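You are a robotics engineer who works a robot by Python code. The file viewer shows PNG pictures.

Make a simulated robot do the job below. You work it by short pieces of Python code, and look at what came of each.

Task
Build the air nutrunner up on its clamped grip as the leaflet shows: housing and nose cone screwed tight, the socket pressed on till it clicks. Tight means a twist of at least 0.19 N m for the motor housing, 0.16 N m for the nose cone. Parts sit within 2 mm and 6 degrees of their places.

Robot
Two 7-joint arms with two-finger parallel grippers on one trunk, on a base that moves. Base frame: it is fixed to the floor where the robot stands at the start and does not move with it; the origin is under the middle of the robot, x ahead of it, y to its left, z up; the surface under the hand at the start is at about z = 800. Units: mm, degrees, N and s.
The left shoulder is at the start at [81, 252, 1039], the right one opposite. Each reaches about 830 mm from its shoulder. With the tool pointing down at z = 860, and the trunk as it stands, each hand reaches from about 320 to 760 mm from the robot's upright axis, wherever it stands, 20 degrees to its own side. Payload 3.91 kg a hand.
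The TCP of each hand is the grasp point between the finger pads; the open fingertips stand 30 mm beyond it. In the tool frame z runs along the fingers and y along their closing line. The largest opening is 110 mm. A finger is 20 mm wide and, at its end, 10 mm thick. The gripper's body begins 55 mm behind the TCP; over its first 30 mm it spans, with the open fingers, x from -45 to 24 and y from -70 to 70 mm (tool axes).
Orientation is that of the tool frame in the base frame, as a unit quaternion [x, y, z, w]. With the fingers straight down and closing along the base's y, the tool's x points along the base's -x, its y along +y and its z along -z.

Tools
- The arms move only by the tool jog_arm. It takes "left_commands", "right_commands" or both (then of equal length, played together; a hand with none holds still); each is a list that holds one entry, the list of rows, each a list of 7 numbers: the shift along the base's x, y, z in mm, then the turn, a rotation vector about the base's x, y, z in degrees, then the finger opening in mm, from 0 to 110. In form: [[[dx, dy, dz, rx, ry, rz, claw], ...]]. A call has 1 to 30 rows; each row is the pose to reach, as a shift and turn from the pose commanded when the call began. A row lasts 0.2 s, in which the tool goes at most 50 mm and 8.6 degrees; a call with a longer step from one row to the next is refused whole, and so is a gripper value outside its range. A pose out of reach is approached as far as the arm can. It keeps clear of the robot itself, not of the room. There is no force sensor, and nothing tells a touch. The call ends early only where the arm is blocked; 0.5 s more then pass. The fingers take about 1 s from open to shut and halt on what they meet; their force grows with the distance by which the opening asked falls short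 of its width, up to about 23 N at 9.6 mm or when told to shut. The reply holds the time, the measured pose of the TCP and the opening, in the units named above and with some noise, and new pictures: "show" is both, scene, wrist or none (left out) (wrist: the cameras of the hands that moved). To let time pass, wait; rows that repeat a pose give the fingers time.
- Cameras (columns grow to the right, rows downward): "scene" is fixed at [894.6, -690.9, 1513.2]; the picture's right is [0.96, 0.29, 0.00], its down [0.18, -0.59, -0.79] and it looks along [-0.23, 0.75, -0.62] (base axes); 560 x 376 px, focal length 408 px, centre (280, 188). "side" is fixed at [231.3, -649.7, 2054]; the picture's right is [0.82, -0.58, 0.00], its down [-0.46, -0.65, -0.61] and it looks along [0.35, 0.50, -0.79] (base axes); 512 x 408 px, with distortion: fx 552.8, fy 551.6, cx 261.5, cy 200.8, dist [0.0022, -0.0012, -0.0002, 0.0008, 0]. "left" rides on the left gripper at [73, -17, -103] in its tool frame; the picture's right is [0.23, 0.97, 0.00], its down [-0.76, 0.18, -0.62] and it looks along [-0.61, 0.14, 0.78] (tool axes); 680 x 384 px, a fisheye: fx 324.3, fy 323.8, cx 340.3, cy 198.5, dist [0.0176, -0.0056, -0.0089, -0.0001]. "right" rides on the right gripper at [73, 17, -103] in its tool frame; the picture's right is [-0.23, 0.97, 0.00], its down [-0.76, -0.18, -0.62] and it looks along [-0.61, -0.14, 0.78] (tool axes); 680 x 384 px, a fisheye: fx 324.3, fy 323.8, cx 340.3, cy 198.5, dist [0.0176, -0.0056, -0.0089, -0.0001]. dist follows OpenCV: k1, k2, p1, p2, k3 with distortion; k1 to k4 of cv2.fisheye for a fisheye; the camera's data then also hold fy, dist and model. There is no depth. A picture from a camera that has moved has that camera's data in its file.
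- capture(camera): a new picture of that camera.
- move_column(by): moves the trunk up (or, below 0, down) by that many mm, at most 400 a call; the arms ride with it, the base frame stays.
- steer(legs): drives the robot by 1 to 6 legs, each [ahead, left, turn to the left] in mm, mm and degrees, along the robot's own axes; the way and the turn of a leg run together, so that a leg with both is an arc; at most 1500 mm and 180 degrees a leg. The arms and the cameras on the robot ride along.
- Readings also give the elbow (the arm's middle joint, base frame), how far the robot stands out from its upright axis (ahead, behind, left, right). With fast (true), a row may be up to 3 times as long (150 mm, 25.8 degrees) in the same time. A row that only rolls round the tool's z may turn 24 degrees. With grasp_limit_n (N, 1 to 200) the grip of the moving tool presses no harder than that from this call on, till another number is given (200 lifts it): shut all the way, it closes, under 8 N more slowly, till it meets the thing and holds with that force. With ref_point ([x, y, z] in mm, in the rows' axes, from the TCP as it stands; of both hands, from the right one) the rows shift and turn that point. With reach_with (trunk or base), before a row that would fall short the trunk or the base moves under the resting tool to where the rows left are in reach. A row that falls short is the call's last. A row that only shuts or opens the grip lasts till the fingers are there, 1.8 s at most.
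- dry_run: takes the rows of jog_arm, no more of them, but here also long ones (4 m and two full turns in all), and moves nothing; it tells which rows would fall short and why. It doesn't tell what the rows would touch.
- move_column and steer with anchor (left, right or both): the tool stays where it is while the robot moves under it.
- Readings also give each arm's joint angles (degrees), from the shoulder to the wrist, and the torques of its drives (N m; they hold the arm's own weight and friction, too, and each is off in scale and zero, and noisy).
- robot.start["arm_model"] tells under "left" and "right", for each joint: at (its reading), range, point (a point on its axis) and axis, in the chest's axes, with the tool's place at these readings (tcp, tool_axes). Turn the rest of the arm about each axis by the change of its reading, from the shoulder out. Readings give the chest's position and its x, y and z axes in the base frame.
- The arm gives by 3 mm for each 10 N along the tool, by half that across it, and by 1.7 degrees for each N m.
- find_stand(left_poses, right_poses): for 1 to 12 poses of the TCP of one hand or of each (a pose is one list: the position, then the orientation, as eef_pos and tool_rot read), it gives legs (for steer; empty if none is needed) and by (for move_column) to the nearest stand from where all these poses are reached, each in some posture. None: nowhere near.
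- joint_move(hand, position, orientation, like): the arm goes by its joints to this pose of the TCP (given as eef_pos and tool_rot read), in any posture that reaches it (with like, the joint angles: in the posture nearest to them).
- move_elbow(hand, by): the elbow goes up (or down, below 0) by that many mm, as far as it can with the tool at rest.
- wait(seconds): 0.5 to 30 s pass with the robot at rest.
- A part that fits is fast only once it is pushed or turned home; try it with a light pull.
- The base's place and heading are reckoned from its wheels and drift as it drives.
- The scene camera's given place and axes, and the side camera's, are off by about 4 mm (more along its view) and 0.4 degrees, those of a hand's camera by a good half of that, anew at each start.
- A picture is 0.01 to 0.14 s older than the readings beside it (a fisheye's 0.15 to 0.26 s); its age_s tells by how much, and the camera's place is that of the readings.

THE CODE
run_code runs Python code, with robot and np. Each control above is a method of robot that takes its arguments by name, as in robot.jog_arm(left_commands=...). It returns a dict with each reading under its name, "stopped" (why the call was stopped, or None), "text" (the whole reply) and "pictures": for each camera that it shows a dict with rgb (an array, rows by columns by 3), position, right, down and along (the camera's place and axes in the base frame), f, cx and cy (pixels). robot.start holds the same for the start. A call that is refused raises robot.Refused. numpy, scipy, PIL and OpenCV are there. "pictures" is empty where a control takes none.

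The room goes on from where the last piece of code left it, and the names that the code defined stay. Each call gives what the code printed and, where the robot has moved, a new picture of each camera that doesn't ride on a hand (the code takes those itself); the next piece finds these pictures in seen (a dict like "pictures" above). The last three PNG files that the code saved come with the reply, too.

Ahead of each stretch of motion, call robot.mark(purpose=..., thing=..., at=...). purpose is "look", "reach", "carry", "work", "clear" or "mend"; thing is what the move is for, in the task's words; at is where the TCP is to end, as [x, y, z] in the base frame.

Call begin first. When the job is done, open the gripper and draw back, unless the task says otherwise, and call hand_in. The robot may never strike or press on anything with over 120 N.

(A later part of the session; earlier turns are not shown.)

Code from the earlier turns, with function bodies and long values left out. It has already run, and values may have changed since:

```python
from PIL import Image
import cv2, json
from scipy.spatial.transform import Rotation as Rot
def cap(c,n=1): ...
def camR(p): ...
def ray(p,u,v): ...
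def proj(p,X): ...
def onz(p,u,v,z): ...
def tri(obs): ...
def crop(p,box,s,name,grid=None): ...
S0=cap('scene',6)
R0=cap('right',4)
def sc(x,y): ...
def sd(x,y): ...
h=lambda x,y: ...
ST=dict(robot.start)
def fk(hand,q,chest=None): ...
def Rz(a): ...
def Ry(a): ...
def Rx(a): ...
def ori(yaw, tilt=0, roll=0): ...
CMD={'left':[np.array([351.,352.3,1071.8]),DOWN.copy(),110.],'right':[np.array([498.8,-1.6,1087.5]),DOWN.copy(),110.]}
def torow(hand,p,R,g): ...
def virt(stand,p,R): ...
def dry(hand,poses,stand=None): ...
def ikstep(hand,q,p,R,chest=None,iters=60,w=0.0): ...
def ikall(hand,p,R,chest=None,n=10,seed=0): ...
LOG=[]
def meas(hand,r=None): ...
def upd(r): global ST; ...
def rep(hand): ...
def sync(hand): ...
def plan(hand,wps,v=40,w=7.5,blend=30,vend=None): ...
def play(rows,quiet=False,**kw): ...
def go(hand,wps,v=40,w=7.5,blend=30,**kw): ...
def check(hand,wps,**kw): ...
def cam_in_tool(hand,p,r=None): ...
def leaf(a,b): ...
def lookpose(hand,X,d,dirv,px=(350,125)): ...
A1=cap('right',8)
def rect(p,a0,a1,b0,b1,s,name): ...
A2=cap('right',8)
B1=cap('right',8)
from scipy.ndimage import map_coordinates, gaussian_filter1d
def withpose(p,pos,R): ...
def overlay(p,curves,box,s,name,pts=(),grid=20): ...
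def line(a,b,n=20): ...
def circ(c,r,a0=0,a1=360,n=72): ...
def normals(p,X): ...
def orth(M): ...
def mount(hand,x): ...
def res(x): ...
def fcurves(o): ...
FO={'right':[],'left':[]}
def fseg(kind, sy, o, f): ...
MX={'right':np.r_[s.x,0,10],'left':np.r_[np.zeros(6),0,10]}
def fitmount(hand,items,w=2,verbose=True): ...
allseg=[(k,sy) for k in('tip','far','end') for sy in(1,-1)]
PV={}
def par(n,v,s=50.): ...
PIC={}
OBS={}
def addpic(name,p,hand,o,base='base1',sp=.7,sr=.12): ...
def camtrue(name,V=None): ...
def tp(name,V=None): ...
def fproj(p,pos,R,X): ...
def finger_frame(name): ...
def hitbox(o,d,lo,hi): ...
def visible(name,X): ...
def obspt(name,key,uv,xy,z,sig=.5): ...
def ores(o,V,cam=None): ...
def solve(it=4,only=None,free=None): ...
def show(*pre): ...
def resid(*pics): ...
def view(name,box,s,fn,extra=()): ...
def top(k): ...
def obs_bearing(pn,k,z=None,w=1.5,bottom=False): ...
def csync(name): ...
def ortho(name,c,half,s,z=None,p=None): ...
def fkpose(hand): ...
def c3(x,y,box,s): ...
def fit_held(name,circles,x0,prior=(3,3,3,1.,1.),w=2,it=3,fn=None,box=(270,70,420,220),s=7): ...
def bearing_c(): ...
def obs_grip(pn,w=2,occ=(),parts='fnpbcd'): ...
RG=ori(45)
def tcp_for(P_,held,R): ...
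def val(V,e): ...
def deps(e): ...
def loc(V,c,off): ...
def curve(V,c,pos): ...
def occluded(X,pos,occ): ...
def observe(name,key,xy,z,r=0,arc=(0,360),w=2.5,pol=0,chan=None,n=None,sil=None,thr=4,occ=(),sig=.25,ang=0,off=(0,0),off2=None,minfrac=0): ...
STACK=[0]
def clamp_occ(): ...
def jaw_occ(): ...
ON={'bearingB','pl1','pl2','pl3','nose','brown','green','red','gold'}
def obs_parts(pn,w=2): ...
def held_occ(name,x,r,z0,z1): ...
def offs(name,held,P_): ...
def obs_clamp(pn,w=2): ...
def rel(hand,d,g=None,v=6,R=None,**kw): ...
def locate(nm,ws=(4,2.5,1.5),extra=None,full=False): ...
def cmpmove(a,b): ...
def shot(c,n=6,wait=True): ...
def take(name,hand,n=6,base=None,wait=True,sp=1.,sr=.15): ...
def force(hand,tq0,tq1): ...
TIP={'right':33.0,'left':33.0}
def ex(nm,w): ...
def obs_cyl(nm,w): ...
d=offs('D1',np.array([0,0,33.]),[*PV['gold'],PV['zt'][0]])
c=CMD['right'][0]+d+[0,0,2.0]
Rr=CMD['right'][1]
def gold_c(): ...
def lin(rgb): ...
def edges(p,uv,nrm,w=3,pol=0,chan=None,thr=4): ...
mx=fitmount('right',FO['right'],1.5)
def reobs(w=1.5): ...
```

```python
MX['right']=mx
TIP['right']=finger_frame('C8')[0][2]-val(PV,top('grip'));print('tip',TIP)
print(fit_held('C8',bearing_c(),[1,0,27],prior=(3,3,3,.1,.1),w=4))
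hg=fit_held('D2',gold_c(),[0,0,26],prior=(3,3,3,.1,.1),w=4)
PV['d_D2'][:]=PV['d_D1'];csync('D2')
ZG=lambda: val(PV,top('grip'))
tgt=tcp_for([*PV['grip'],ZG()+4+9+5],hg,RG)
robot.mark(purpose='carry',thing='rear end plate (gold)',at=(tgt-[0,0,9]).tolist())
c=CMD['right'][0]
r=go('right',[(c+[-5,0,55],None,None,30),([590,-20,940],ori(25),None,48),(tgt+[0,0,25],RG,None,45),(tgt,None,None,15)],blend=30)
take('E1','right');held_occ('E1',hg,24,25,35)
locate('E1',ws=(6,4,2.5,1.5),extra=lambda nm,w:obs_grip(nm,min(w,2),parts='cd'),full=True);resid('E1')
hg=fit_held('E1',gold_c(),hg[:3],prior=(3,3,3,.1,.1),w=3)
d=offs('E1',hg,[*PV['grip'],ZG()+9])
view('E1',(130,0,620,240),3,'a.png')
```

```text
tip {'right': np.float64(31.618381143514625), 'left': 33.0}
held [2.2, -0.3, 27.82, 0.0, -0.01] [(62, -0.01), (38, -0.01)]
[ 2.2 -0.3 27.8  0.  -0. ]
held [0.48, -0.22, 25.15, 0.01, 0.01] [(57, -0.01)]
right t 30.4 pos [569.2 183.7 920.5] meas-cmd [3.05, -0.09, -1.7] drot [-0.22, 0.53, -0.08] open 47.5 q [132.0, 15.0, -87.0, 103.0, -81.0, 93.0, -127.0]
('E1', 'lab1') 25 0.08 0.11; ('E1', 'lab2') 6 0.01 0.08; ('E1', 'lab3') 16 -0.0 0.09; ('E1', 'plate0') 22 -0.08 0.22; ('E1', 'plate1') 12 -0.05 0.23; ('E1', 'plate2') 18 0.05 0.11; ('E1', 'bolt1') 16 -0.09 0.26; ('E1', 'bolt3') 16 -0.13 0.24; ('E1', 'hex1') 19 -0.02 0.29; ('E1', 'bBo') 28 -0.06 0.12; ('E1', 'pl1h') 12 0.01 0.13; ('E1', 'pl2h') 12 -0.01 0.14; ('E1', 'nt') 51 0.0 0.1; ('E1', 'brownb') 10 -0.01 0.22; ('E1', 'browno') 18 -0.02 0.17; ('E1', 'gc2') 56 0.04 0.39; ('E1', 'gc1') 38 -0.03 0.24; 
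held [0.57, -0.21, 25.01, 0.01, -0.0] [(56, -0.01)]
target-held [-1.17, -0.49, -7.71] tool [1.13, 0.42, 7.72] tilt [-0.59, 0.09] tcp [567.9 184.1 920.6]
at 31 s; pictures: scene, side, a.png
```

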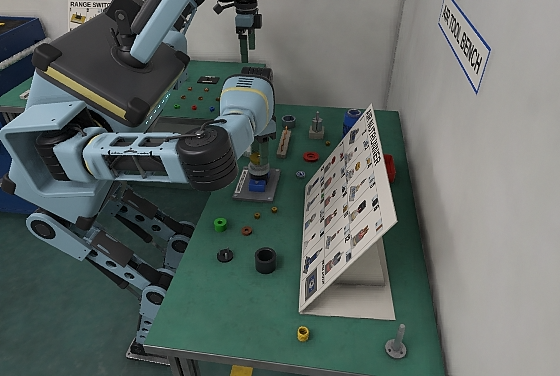

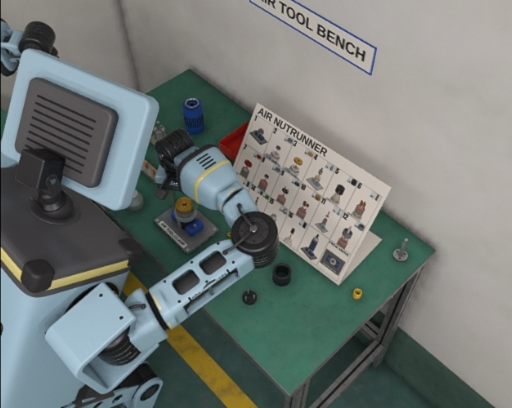

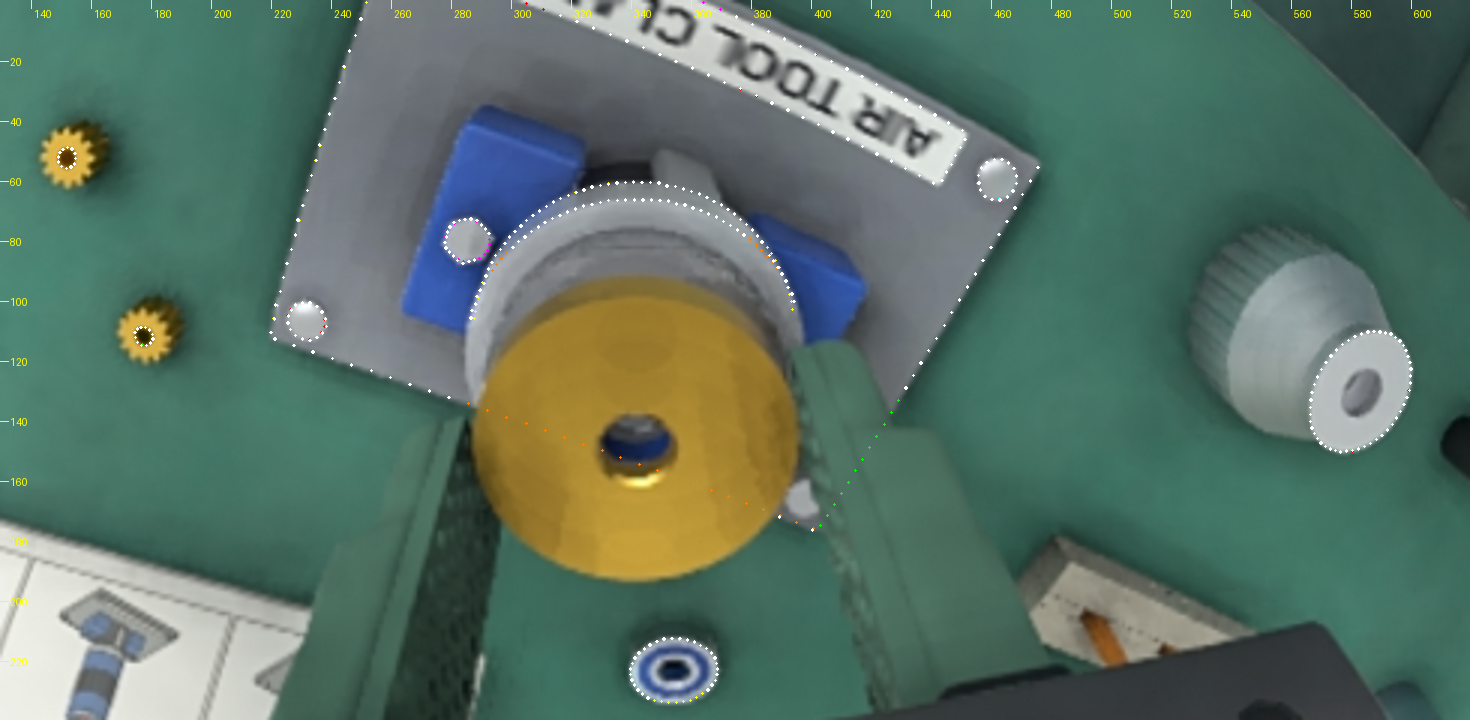

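```python
robot.mark(purpose='carry',thing='rear end plate (gold)',at=(CMD['right'][0]+d).tolist())
c=CMD['right'][0].copy();Rr=CMD['right'][1];g=CMD['right'][2]
r=play({'right':[(c+[d[0],d[1],-1.5],Rr,g),(c+[d[0],d[1],-3.5],Rr,g),(c+[d[0],d[1],-5.5],Rr,g),(c+[d[0],d[1],-7.7],Rr,g)]})
take('E2','right');held_occ('E2',hg,24,25,35);PV['d_E2'][:]=PV['d_E1']
locate('E2',extra=lambda nm,w:obs_grip(nm,min(w,2),parts='cd'));cmpmove('E1','E2')
hg=fit_held('E2',gold_c(),hg[:3],prior=(3,3,3,.1,.1),w=3)
d=offs('E2',hg,[*PV['grip'],ZG()+9]);print(force('right',PIC['E1']['tq'],PIC['E2']['tq']))
view('E2',(250,50,450,230),6,'a.png')
```

```text
right t 31.9 pos [564.1 185.2 912.9] meas-cmd [-0.88, 1.9, -1.6] drot [-0.26, 0.64, -0.08] open 47.5 q [131.0, 15.0, -88.0, 104.0, -81.0, 92.0, -126.0]
vision [-2.16 -0.8  -7.03] fk [-2.04 -1.3  -7.18] read [-4.1  0.9 -8.3] cam [-1.3 -0.1 -4.4] cmd [-1.17 -0.49 -7.7 ]
held [0.58, -0.18, 24.98, -0.0, 0.01] [(57, -0.01)]
target-held [1.01, 0.3, -0.7] tool [-0.93, -0.51, 0.69] tilt [-0.6, 0.09] tcp [565.7 183.3 913.6]
[ 0.4 -0.3 -0.7]
at 32 s; pictures: scene, side, a.png
```

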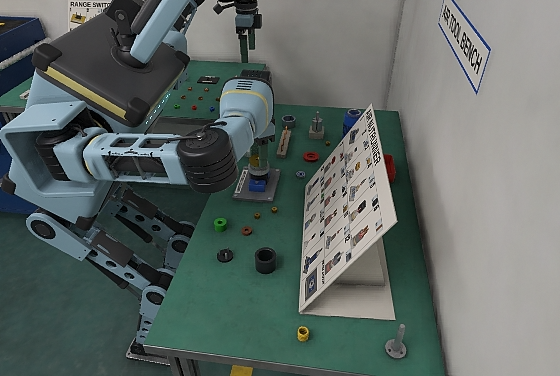

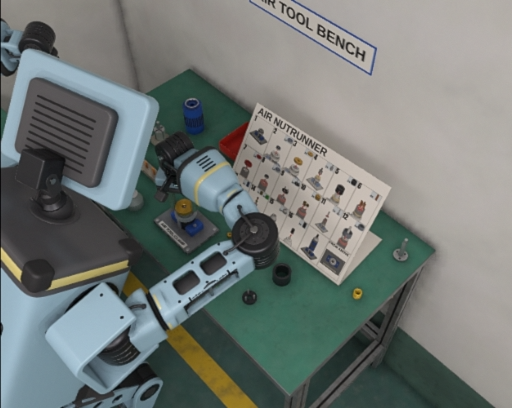

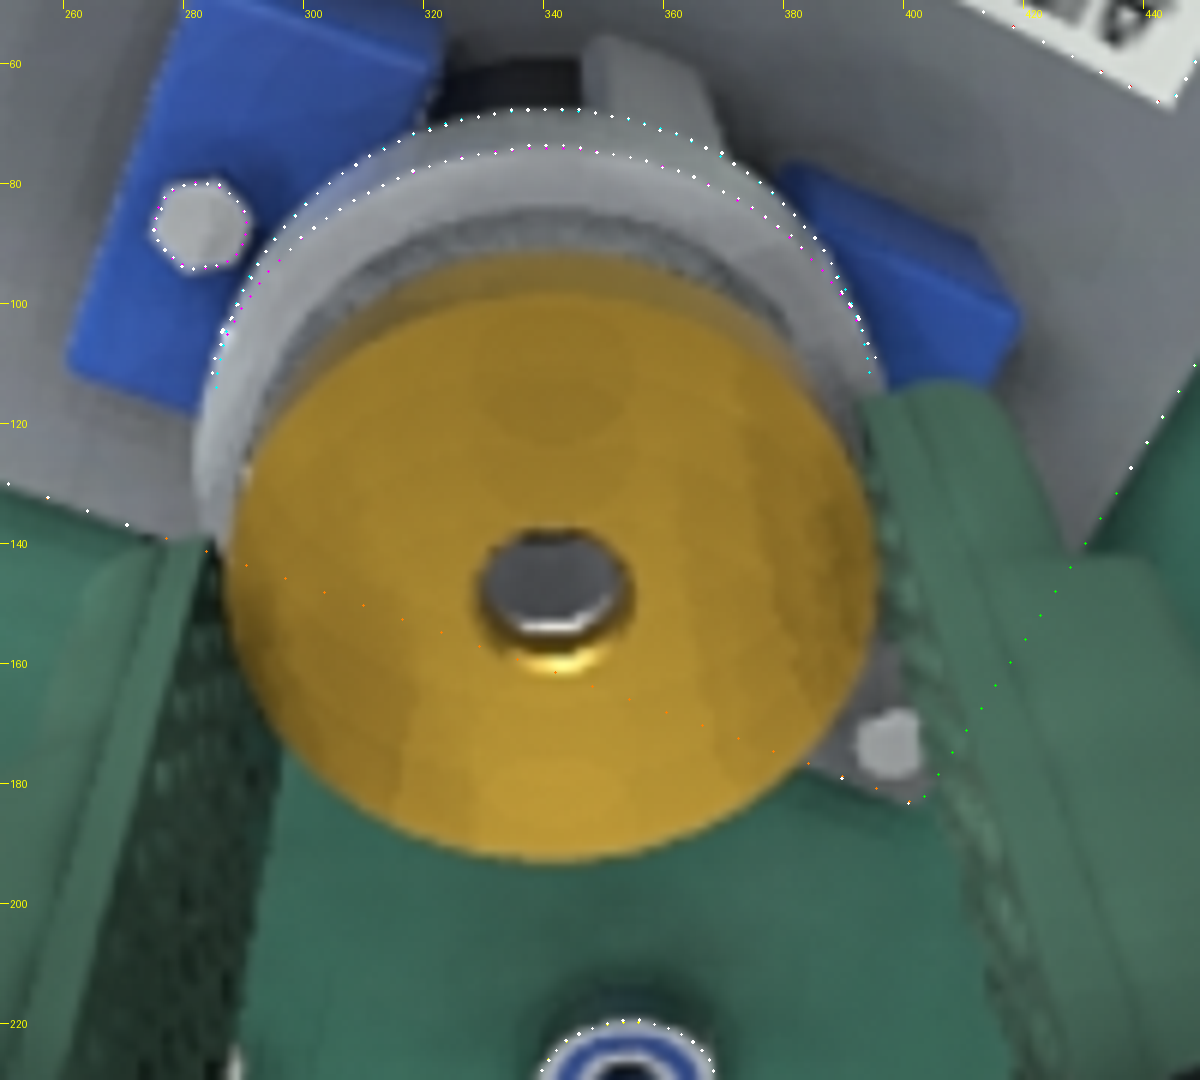

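```python
np.set_printoptions(precision=2)
for l in LOG[-22:]:
    o=fk('right',l['right_joint angles'],(np.array(l['chest position']),np.array(l['chest axes']).T))
    print(l['time'],l['chest position'],l['right_joint angles'],o[0],np.array(l['right_eef_pos'])-o[0],l['right_joint torques'][:4])
np.set_printoptions(precision=1)
```

```text
10.6 [194.4, 122.7, 1050.8] [120.9, 84.7, -91.0, 131.7, -92.2, 87.6, -122.9] [ 561.71 -194.31  831.65] [0.29 1.61 0.85] [7.2, 1.14, 7.75, 0.0]
12.0 [194.4, 122.7, 1050.8] [120.8, 84.2, -90.9, 131.4, -92.2, 87.6, -122.7] [ 563.58 -192.57  831.51] [0.02 1.27 0.49] [7.94, 1.33, 7.92, 0.35]
14.5 [194.3, 123.5, 1050.3] [134.7, 27.6, -83.8, 110.9, -76.8, 96.9, -130.7] [579.09 110.33 955.55] [ 1.21 -0.83 -0.95] [15.59, 0.59, 8.84, -1.42]
15.7 [193.8, 124.6, 1050.1] [132.0, 15.2, -87.4, 103.8, -81.1, 92.6, -126.3] [566.04 185.99 917.57] [ 1.66 -1.29 -1.87] [16.28, 1.36, 9.01, -0.76]
16.4 [193.8, 124.6, 1050.1] [131.4, 15.3, -87.8, 104.1, -81.8, 92.2, -126.2] [566.03 185.59 911.31] [ 1.07 -0.49 -0.61] [16.45, 1.36, 8.84, -0.77]
16.9 [193.8, 124.6, 1050.1] [131.4, 15.3, -87.8, 104.1, -81.8, 92.1, -126.2] [565.98 185.92 911.31] [ 1.12 -0.82 -0.61] [16.88, 1.11, 9.09, -0.97]
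17.6 [193.4, 124.6, 1050.2] [131.2, 15.5, -87.8, 104.3, -82.0, 92.1, -126.2] [565.9  184.77 910.25] [ 1.1  -1.47 -0.55] [13.6, 0.15, 6.4, -0.58]
18.1 [193.5, 124.6, 1050.1] [131.2, 15.5, -87.8, 104.3, -82.0, 92.1, -126.2] [565.97 184.77 910.15] [ 1.03 -1.47 -0.45] [14.46, 0.26, 6.85, -0.64]
18.8 [193.5, 124.4, 1050.1] [131.2, 15.3, -87.8, 104.0, -81.8, 92.3, -126.3] [565.91 185.05 910.21] [ 0.79  0.45 -1.61] [16.01, 0.61, 8.39, -1.38]
19.3 [193.5, 124.4, 1050.1] [131.2, 15.3, -87.8, 104.0, -81.8, 92.3, -126.3] [565.91 185.09 910.21] [ 0.79  0.41 -1.61] [16.12, 0.68, 8.36, -1.29]
19.9 [193.6, 124.4, 1050.1] [131.2, 15.3, -87.8, 104.0, -81.9, 92.3, -126.2] [566.35 185.14 910.21] [ 0.15  0.66 -1.61] [14.71, 1.0, 7.78, -0.49]
20.4 [193.6, 124.6, 1050.1] [131.2, 15.3, -87.8, 104.1, -81.9, 92.2, -126.2] [565.74 185.56 910.14] [ 0.76  0.24 -1.54] [15.14, 0.34, 7.44, -0.8]
21.2 [193.5, 124.6, 1050.1] [131.2, 15.3, -87.8, 104.0, -81.9, 92.2, -126.2] [566.18 185.64 910.26] [ 0.92  0.36 -0.06] [14.36, 0.43, 6.52, -0.77]
21.7 [193.5, 124.6, 1050.1] [131.2, 15.3, -87.8, 104.0, -81.9, 92.2, -126.2] [566.18 185.63 910.26] [ 0.92  0.37 -0.06] [14.3, 0.68, 6.53, -0.58]
24.9 [195.4, 123.2, 1052.9] [120.9, 76.4, -89.3, 113.0, -91.3, 88.7, -133.4] [ 648.4  -213.1   838.97] [-1.7   0.   -1.47] [11.31, 0.79, 8.9, 0.47]
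25.4 [195.4, 123.1, 1052.9] [121.0, 76.4, -89.3, 113.1, -91.2, 88.7, -133.4] [ 648.15 -212.5   839.59] [-1.35 -0.5  -1.79] [11.03, 0.85, 8.9, 0.12]
26.8 [195.4, 123.1, 1052.9] [120.3, 76.3, -89.6, 112.8, -92.1, 88.1, -133.6] [ 649.45 -214.5   833.31] [-0.65  0.1  -1.11] [10.82, 0.69, 8.51, 0.3]
27.3 [195.4, 123.1, 1052.9] [120.3, 76.3, -89.6, 112.8, -92.1, 88.1, -133.6] [ 649.45 -214.5   833.31] [-0.65  0.1  -1.11] [10.66, 0.86, 8.65, 0.32]
30.4 [194.0, 123.6, 1054.3] [131.6, 15.1, -87.4, 103.0, -80.6, 92.9, -126.6] [567.97 184.82 921.23] [ 1.23 -1.12 -0.73] [17.07, 1.37, 9.5, -0.74]
30.9 [194.0, 123.5, 1054.3] [131.6, 15.1, -87.4, 103.2, -80.6, 92.9, -126.5] [566.95 184.57 921.07] [ 1.25 -0.37  0.23] [17.19, 1.32, 9.29, -1.14]
31.9 [194.0, 123.5, 1054.3] [131.0, 15.3, -87.9, 103.9, -81.3, 92.4, -126.0] [565.39 183.35 913.97] [-1.29  1.85 -1.07] [17.09, 1.29, 9.24, -0.72]
32.4 [194.0, 123.5, 1054.3] [131.0, 15.3, -87.9, 104.0, -81.3, 92.4, -126.0] [564.92 183.27 913.9 ] [-0.82  1.83 -0.9 ] [17.66, 0.99, 9.33, -1.05]
at 32 s; pictures: none, as the robot has not moved
```

```python
c=CMD['right'][0].copy();Rr=CMD['right'][1];g=CMD['right'][2]
c2=c+[.7,.2,-1.0]
r=play({'right':[(c+[.7,.2,-.3],Rr,g),(c2,Rr,g),(c2,Rr,g)]},quiet=True)
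robot.mark(purpose='clear',thing='rear end plate (gold)',at=(c2+[0,0,25]).tolist())
r=play({'right':[(c2,Rr,50),(c2,Rr,56),(c2+[0,0,4],Rr,62),(c2+[0,0,14],Rr,64),(c2+[0,0,25],Rr,66)]})
take('E3','right');PV['d_E3'][:]=PV['d_E2']
par('goldS',PV['grip'],2);par('h_goldS',9,1.5)
STACK[0]=10
def ex(nm,w):
    obs_grip(nm,min(w,2),parts='bcd');observe(nm,'gS','goldS',top('grip')+('h_goldS',),'r_gold',w=w,chan=(-1,0,1))
locate('E3',extra=ex);solve(2);ex('E3',1.5);solve(2);show('goldS','h_goldS','grip','r_gold');resid('E3')
view('E3',(250,20,450,200),6,'a.png')
```

```text
right t 35.2 pos [566.8 183.7 936.4] meas-cmd [1.12, 0.2, -2.1] drot [-0.01, 0.62, -0.08] open 66.6 q [133.0, 15.0, -86.0, 103.0, -79.0, 94.0, -127.0]
r_gold [24.05] +- [0.09]
grip [566.35, 183.46] +- [1.12, 1.1]
goldS [566.37, 183.34] +- [1.13, 1.1]
h_goldS [8.61] +- [0.57]
('E3', 'lab1') 25 -0.01 0.08; ('E3', 'lab2') 6 -0.02 0.06; ('E3', 'lab3') 16 -0.05 0.11; ('E3', 'plate0') 22 -0.16 0.19; ('E3', 'plate1') 15 0.03 0.18; ('E3', 'plate2') 20 0.01 0.12; ('E3', 'bolt1') 15 0.05 0.19; ('E3', 'bolt2') 14 0.05 0.24; ('E3', 'bolt3') 15 -0.07 0.19; ('E3', 'hex1') 19 -0.01 0.24; ('E3', 'bBo') 34 -0.07 0.14; ('E3', 'pl1h') 12 0.07 0.15; ('E3', 'pl2h') 12 -0.05 0.11; ('E3', 'nt') 49 0.01 0.08; ('E3', 'brownb') 8 -0.01 0.25; ('E3', 'browno') 16 -0.05 0.2; ('E3', 'gb') 36 -0.07 0.18; ('E3', 'gc2') 53 0.04 0.52; ('E3', 'gc1') 39 -0.01 0.25; ('E3', 'gS') 70 0.03 0.22;
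at 36 s; pictures: scene, side, a.png
```

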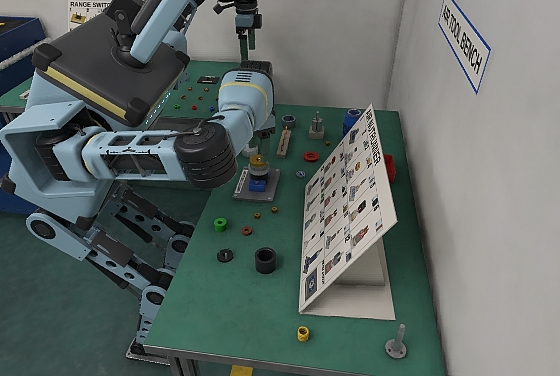

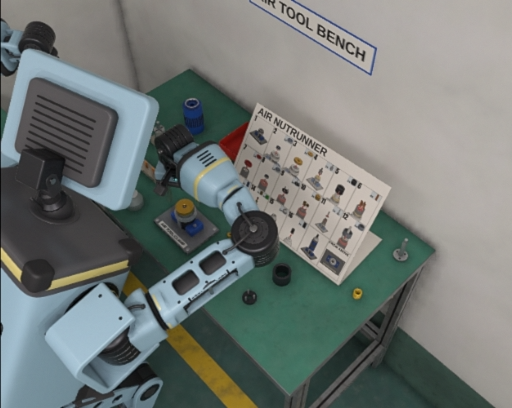

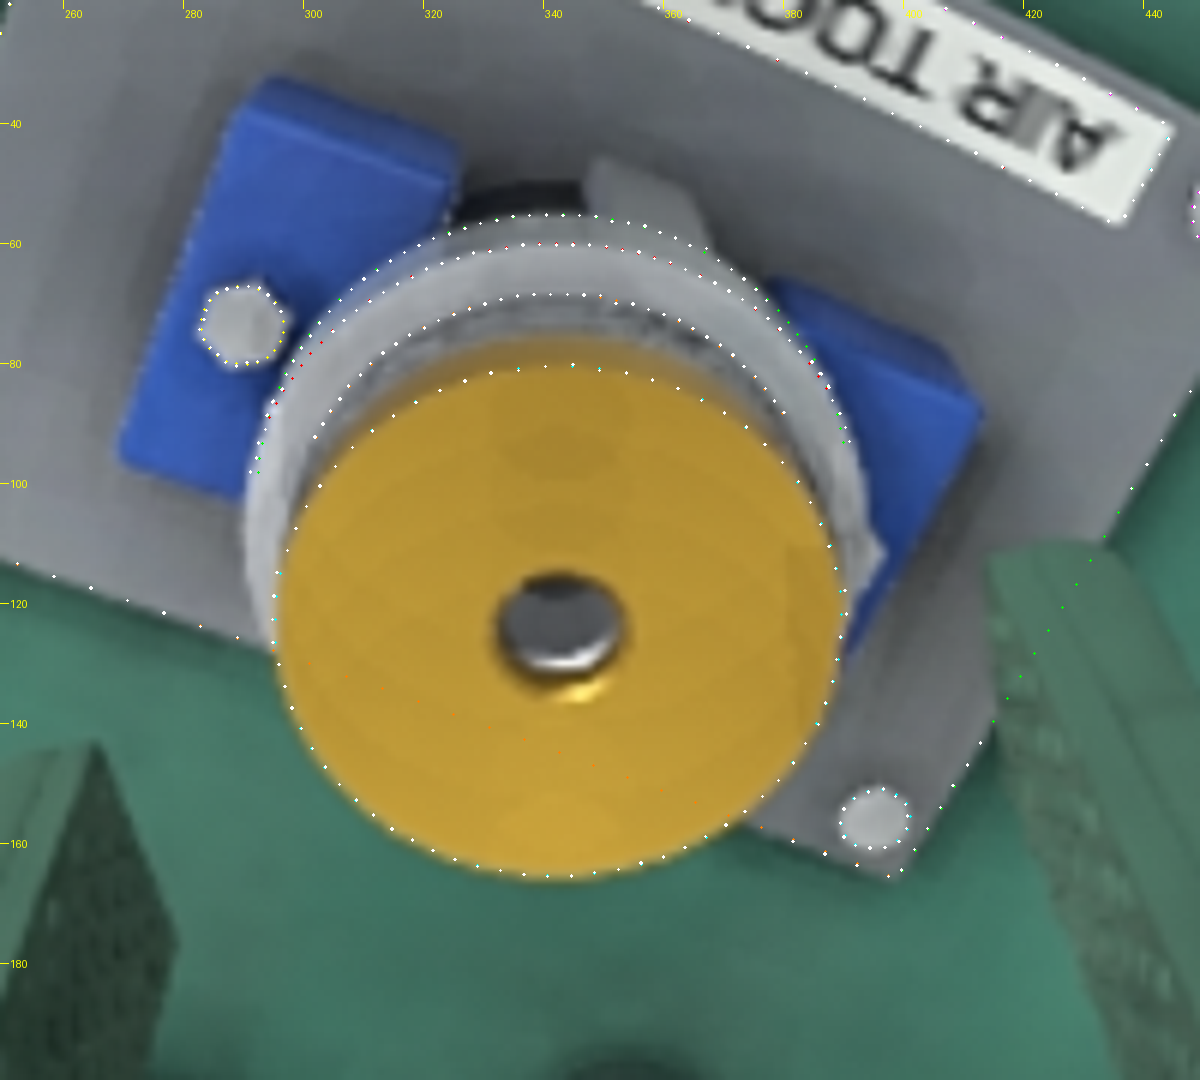

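```python
csync('E3')
zt=PV['zt'][0];tgt=np.r_[PV['cyl'],zt+37-13+TIP['right']]
robot.mark(purpose='reach',thing='cylinder',at=tgt.tolist())
r=go('right',[([600,90,945],ori(38),66,45),(tgt+[0,0,50],ori(20),66,45),(tgt,None,62,20)],blend=30)
take('F1','right')
def ex(nm,w):
    observe(nm,'cylb','cyl','zt','r_cyl',arc=(-55,55),w=w,pol=1)
    observe(nm,'cylt','cyl',top('cyl'),'r_cyl',arc=(110,250),w=w,pol=1)
    observe(nm,'cyli','cyl',top('cyl'),'ri_cyl',arc=(-180,180),w=w,pol=1)
locate('F1',ws=(6,4,2.5,1.5),extra=ex,full=True);resid('F1');show('cyl','h_cyl','r_cyl','ri_cyl','d_F')
view('F1',(230,0,680,270),3,'a.png')
d=offs('F1',np.array([0,0,TIP['right']-13]),[*PV['cyl'],val(PV,top('cyl'))])
```

```text
right t 38.4 pos [680.4 -96.3 854.2] meas-cmd [-0.48, 1.66, 0.27] drot [-0.45, -0.08, -0.08] open 61.6 q [124.0, 58.0, -90.0, 108.0, -90.0, 90.0, -140.0]
('F1', 'plate1') 5 -0.03 0.05; ('F1', 'bolt1') 14 -0.03 0.22; ('F1', 'pl1h') 12 0.05 0.14; ('F1', 'pl2h') 12 0.01 0.09; ('F1', 'brownb') 10 0.02 0.15; ('F1', 'browno') 23 0.05 0.16; ('F1', 'cylb') 34 0.05 0.23; ('F1', 'cylt') 50 -0.33 0.39; ('F1', 'cyli') 58 0.36 1.14; 
cyl [680.78, -97.74] +- [1.26, 1.24]
h_cyl [37.09] +- [0.14]
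r_cyl [23.76] +- [0.07]
ri_cyl [17.53] +- [0.07]
d_F1 [-0.08, 0.83, -0.7, 0.1, 0.41, 0.06] +- [0.5, 0.49, 0.43, 0.09, 0.12, 0.07]
target-held [0.41, -0.69, 0.93] tool [-0.14, -0.79, -0.93] tilt [-0.54, -0.19] tcp [680.5 -97.  852.7]
at 39 s; pictures: scene, side, a.png
```

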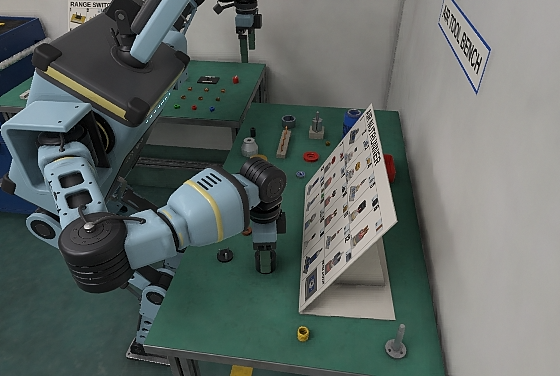

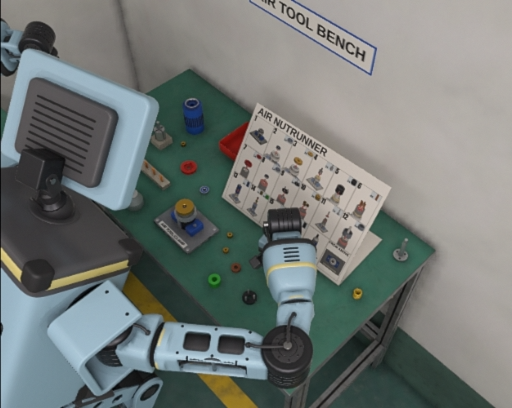

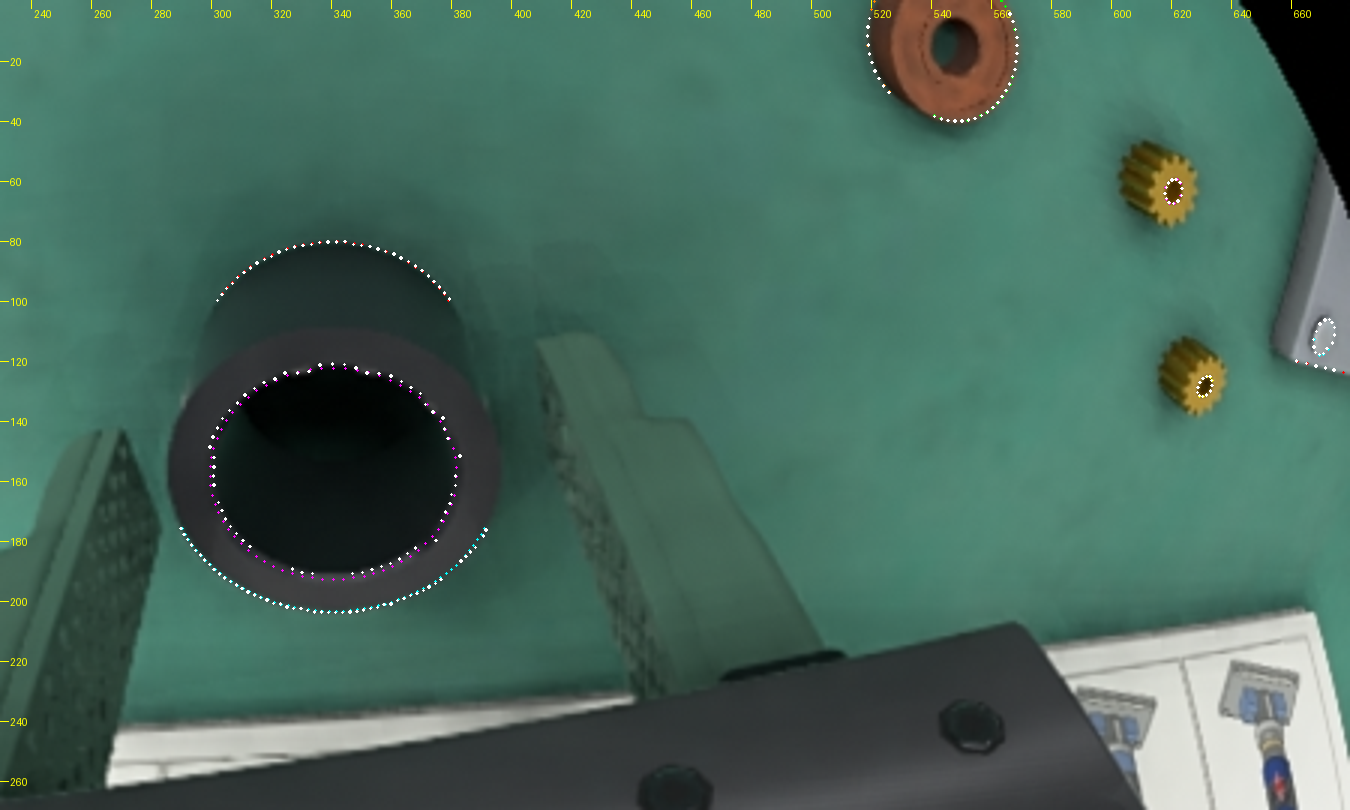

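```python
csync('F1')
c=np.r_[PV['cyl'],CMD['right'][0][2]];Rr=ori(20)
r=play({'right':[(c,Rr,54),(c,Rr,48),(c,Rr,42),(c,Rr,42)]})
robot.mark(purpose='carry',thing='cylinder',at=[668,22,965])
r=go('right',[(c+[0,0,60],None,None,30),([668,22,965],ori(50),None,40)],blend=30)
take('F2','right')
def cyl_c(): return [(val(PV,'r_cyl'),0,(110,250),dict()),(val(PV,'r_cyl'),37,(-50,50),dict(pol=1)),(18.0,0,(-90,90),dict(pol=1))]
hc=fit_held('F2',cyl_c(),[0,0,18],prior=(3,3,3,.2,.2),w=4)
held_occ('F2',hc,24,18,55)
def ex(nm,w):
    obs_grip(nm,min(w,2),parts='cd');observe(nm,'gS','goldS',top('grip')+('h_goldS',),'r_gold',w=w,chan=(-1,0,1))
locate('F2',ws=(6,4,2.5,1.5),extra=ex,full=True);resid('F2');show('goldS','h_goldS','grip','d_F','m_')
view('F2',(230,0,680,270),3,'a.png')
CH=(np.array(ST['chest position']),np.array(ST['chest axes']).T)
for p_,R_ in [([600,470,960],ori(0)),([660,504,865],ori(0)),([566,183,930],ori(-35))]:
    for o in ikall('left',p_,R_,n=10)[:3]: print(p_,o[0].round(),round(o[1]),o[2].round())
```

```text
right t 39.9 pos [679.1 -98.2 854.7] meas-cmd [-1.68, -0.46, 1.99] drot [-0.17, -0.38, 0.04] open 47.8 q [124.0, 58.0, -90.0, 108.0, -90.0, 90.0, -140.0]
right t 41.9 pos [667.7  22.2 965.3] meas-cmd [-0.3, 0.2, 0.3] drot [0.35, -0.47, -0.46] open 47.8 q [136.0, 40.0, -86.0, 102.0, -79.0, 99.0, -156.0]
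held [0.49, 0.23, 16.99, 0.09, -0.89] [(48, -0.03), (37, 0.04), (26, -0.11)]
('F2', 'lab0') 6 0.11 0.13; ('F2', 'lab1') 30 0.04 0.07; ('F2', 'lab2') 6 -0.09 0.11; ('F2', 'lab3') 30 -0.01 0.05; ('F2', 'plate1') 30 -0.3 0.3; ('F2', 'plate2') 9 0.28 0.86; ('F2', 'bolt0') 12 0.13 0.24; ('F2', 'bolt1') 13 0.02 0.45; ('F2', 'bolt2') 9 0.06 0.13; ('F2', 'bolt3') 10 0.12 0.18; ('F2', 'hex1') 20 -0.03 0.23; ('F2', 'pl1h') 12 0.01 0.12; ('F2', 'pl2h') 12 -0.09 0.12; ('F2', 'gc2') 34 -0.03 0.23; ('F2', 'gc1') 25 -0.05 0.15; ('F2', 'gS') 70 0.12 0.16; 
m_right [-1.99, -3.47, 1.61, -0.41, -0.01, -0.15] +- [0.97, 0.99, 2.02, 0.06, 0.07, 0.12]
m_left [-1.41, -0.54, -1.24, -0.04, 0.06, -0.11] +- [1.53, 1.52, 2.08, 0.14, 0.15, 0.16]
grip [566.22, 183.59] +- [1.01, 1.0]
goldS [565.95, 183.3] +- [1.01, 1.0]
h_goldS [9.34] +- [0.25]
d_F1 [-0.08, 0.86, -0.66, 0.12, 0.41, 0.03] +- [0.48, 0.46, 0.42, 0.09, 0.12, 0.07]
d_F2 [0.19, -0.52, -0.9, 0.06, 0.01, 0.04] +- [0.55, 0.55, 0.48, 0.08, 0.08, 0.07]
[600, 470, 960] [ 144.   50.  -98.  100.  -76.   95. -140.] 20 [ 348.  645. 1116.]
[600, 470, 960] [-23. 133.  63. 100. 112. -85.  37.] 14 [ 339.  633. 1164.]
[660, 504, 865] [ 132.   45. -100.   86.  -84.   87. -150.] 22 [ 379.  632. 1070.]
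[660, 504, 865] [-37. 137.  63.  86. 105. -78.  28.] 10 [ 381.  622. 1112.]
[566, 183, 930] [ 140.   13.  -93.  102.  -75.   87. -137.] 28 [ 473.  477. 1127.]
at 42 s; pictures: scene, side, a.png
```

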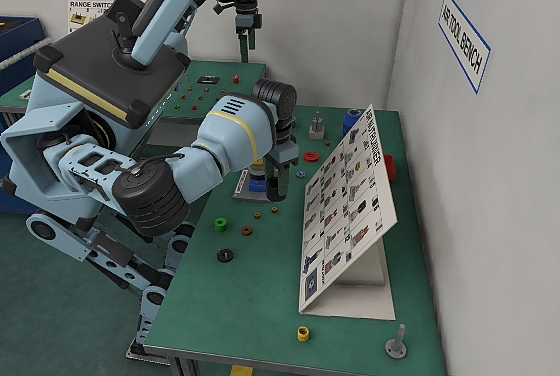

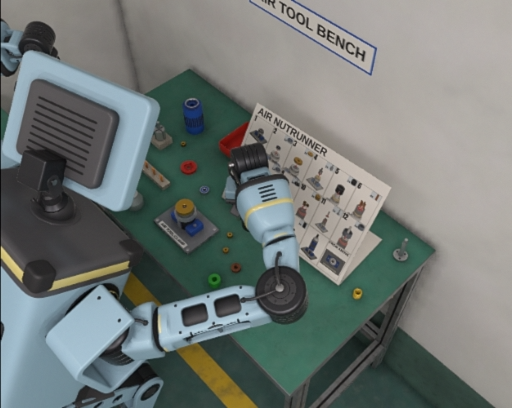

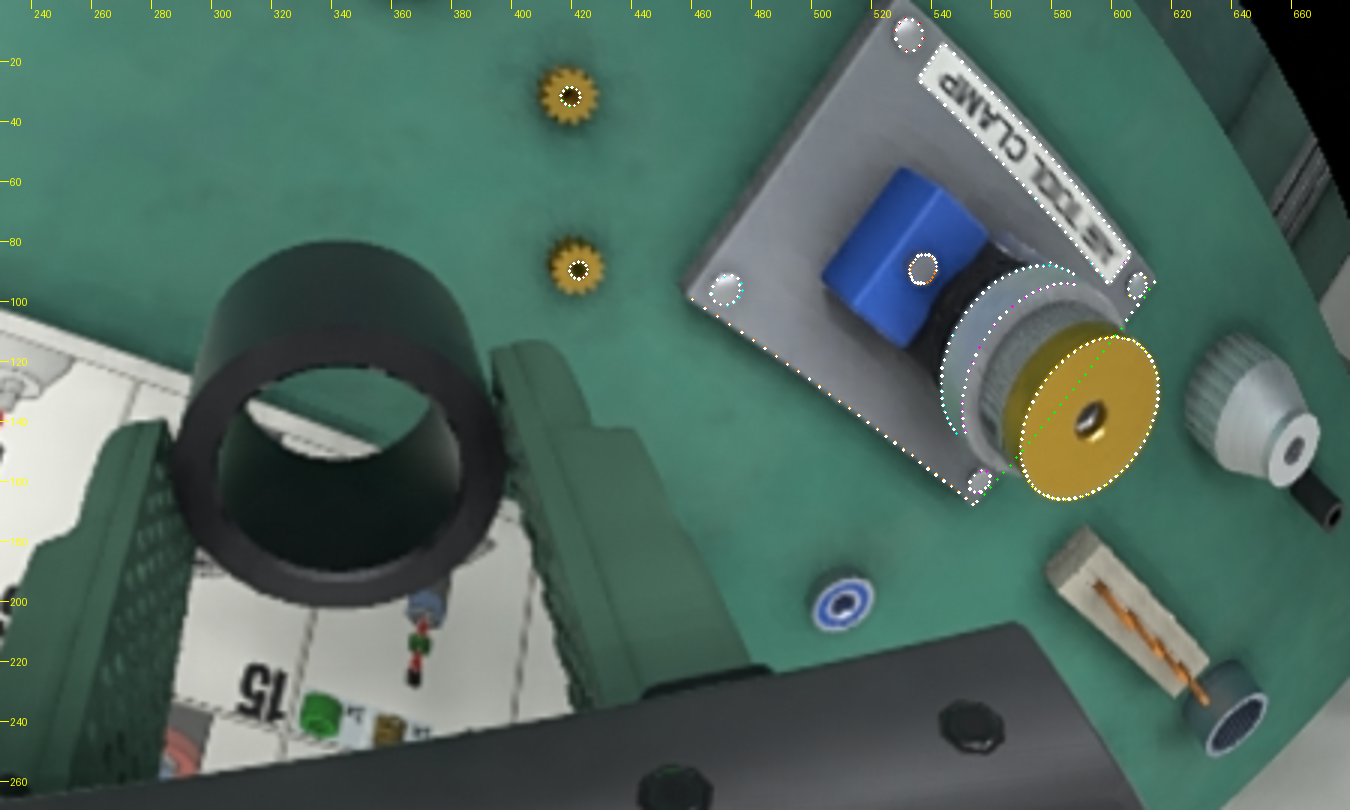

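```python
ims=[crop(PIC['L1'],(225,165,305,245),8,'a.png',20),crop(PIC['R1'],(535,45,615,125),8,'a.png',20)]
ims2=[crop(PIC['R0'],(600,75,680,155),8,'a.png',20),crop(S0,(280,85,360,165),8,'a.png',20)]
Image.fromarray(np.vstack([np.hstack([np.array(i) for i in ims]),np.hstack([np.array(i) for i in ims2])])).save('a.png')
q0=np.array(ST['left_joint angles']);q1=ikstep('left',[140,45,-95,90,-78,93,-150],np.array([640,495,1000.]),ori(-10))[0];print(q1)
for s_ in np.linspace(0,1,9):
    o=fk('left',q0+(q1-q0)*s_);print(o[0],o[1][:,2],o[2][3])
```

```text
[ 144.    44.9  -94.5   85.7  -76.3  100.9 -158.4]
[ 417.   521.9 1071.9] [ 0.  0. -1.] [ 157.4  672.7 1189.4]
[ 415.9  573.1 1060.5] [ 0.1 -0.1 -1. ] [ 126.2  689.7 1142.4]
[ 424.6  605.2 1033.8] [ 0.1 -0.3 -1. ] [ 121.2  701.8 1090.1]
[ 449.2  613.9 1001.6] [ 0.1 -0.4 -0.9] [ 142.3  708.2 1043.7]
[487.8 599.9 974.6] [ 0.1 -0.5 -0.9] [ 184.4  707.9 1013.5]
[532.6 569.6 959.8] [ 0.1 -0.5 -0.9] [ 238.6  700.1 1006.4]
[575.3 533.7 958.8] [ 0.  -0.4 -0.9] [ 294.2  684.1 1024.7]
[611.4 505.2 971.3] [-0.  -0.2 -1. ] [ 340.4  659.7 1066.3]
[ 640.  495. 1000.] [-0.  0. -1.] [ 368.8  627.4 1125.1]
at 42 s; pictures: a.png
```

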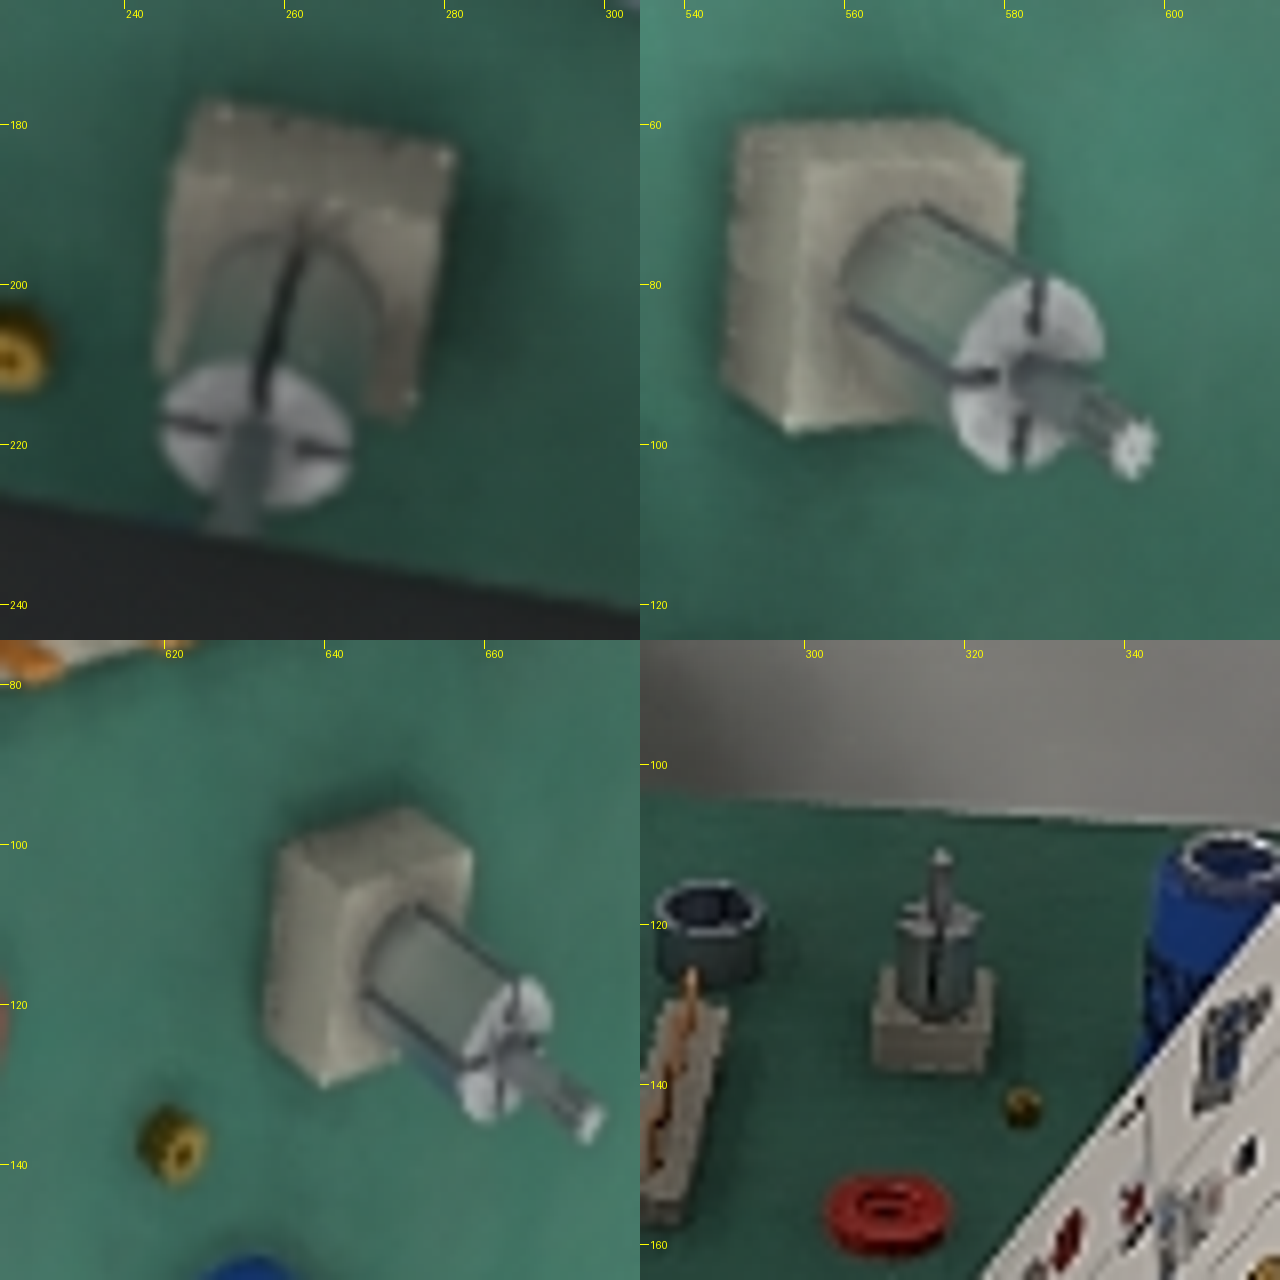

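```python
par('rotor',[660,504],10);par('h_rotor',58,8);par('h_rtip',89,8);par('r_rotor',16.3,2)
obspt('L1','ptrot',c3(256,434,(225,165),8),'rotor',top('rotor'),.6)
obspt('R1','ptrot',c3(1027-640,374,(535,45),8),'rotor',top('rotor'),.6);obspt('R1','ptrtip',c3(1133-640,448,(535,45),8),'rotor',top('rtip'),.6)
obspt('R0','ptrot',c3(507,1051-640,(600,75),8),'rotor',top('rotor'),.6);obspt('R0','ptrtip',c3(590,1121-640,(600,75),8),'rotor',top('rtip'),.6)
solve(3);show('rotor','h_rot','h_rtip')
tgt=np.array([645,500,990.]);Rt=ori(-15)
q1=ikstep('left',[140,45,-95,90,-78,93,-150],tgt,Rt)[0];print(q1)
robot.mark(purpose='reach',thing='rotor',at=[*PV['rotor'],875])
r=upd(robot.joint_move(hand='left',position=tgt.tolist(),orientation=Rot.from_matrix(Rt).as_quat().tolist(),like=q1.tolist()));print(r['text'])
CMD['left'][0]=tgt;CMD['left'][1]=Rt
take('G1','left')
crop(PIC['G1'],(0,0,680,300),2,'a.png',40)
```

```text
rotor [657.11, 502.49] +- [1.55, 1.65]
h_rotor [60.75] +- [1.1]
h_rtip [89.42] +- [1.18]
[ 142.8   44.9  -94.7   84.8  -77.2  100.  -164.5]
time: 47.4
left_eef_pos: [645.6, 499.5, 990.1]
left_tool_rot: [0.13, 0.991, -0.001, -0.002]
left_opening: 109.9
left_joint angles: [139.7, 45.0, -90.6, 84.6, -79.3, 102.0, -164.2]
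left_joint torques: [18.24, -1.48, 8.67, -1.73, 0.03, 0.06, -0.08]
left_elbow: [372.8, 628.8, 1111.4]
right_eef_pos: [667.8, 22.1, 965.3]
right_tool_rot: [-0.419, 0.908, 0.0, 0.005]
right_opening: 47.8
right_joint angles: [135.3, 39.5, -85.9, 101.9, -79.0, 99.0, -155.9]
right_joint torques: [18.05, -0.01, 9.69, -1.33, -0.08, -0.04, 0.05]
right_elbow: [552.9, -264.1, 1100.1]
trunk travel left (down, up): [-299.0, 215.0]
robot x, y, heading: [132.6, 116.1, 10.0]
stands out: [626.0, 315.0, 534.0, 508.0]
chest position: [194.0, 124.3, 1052.9]
chest axes: [[0.8211, 0.1443, -0.5523], [-0.173, 0.9849, 0.0001], [0.544, 0.0954, 0.8336]]
at 48 s; pictures: scene, side, a.png
```

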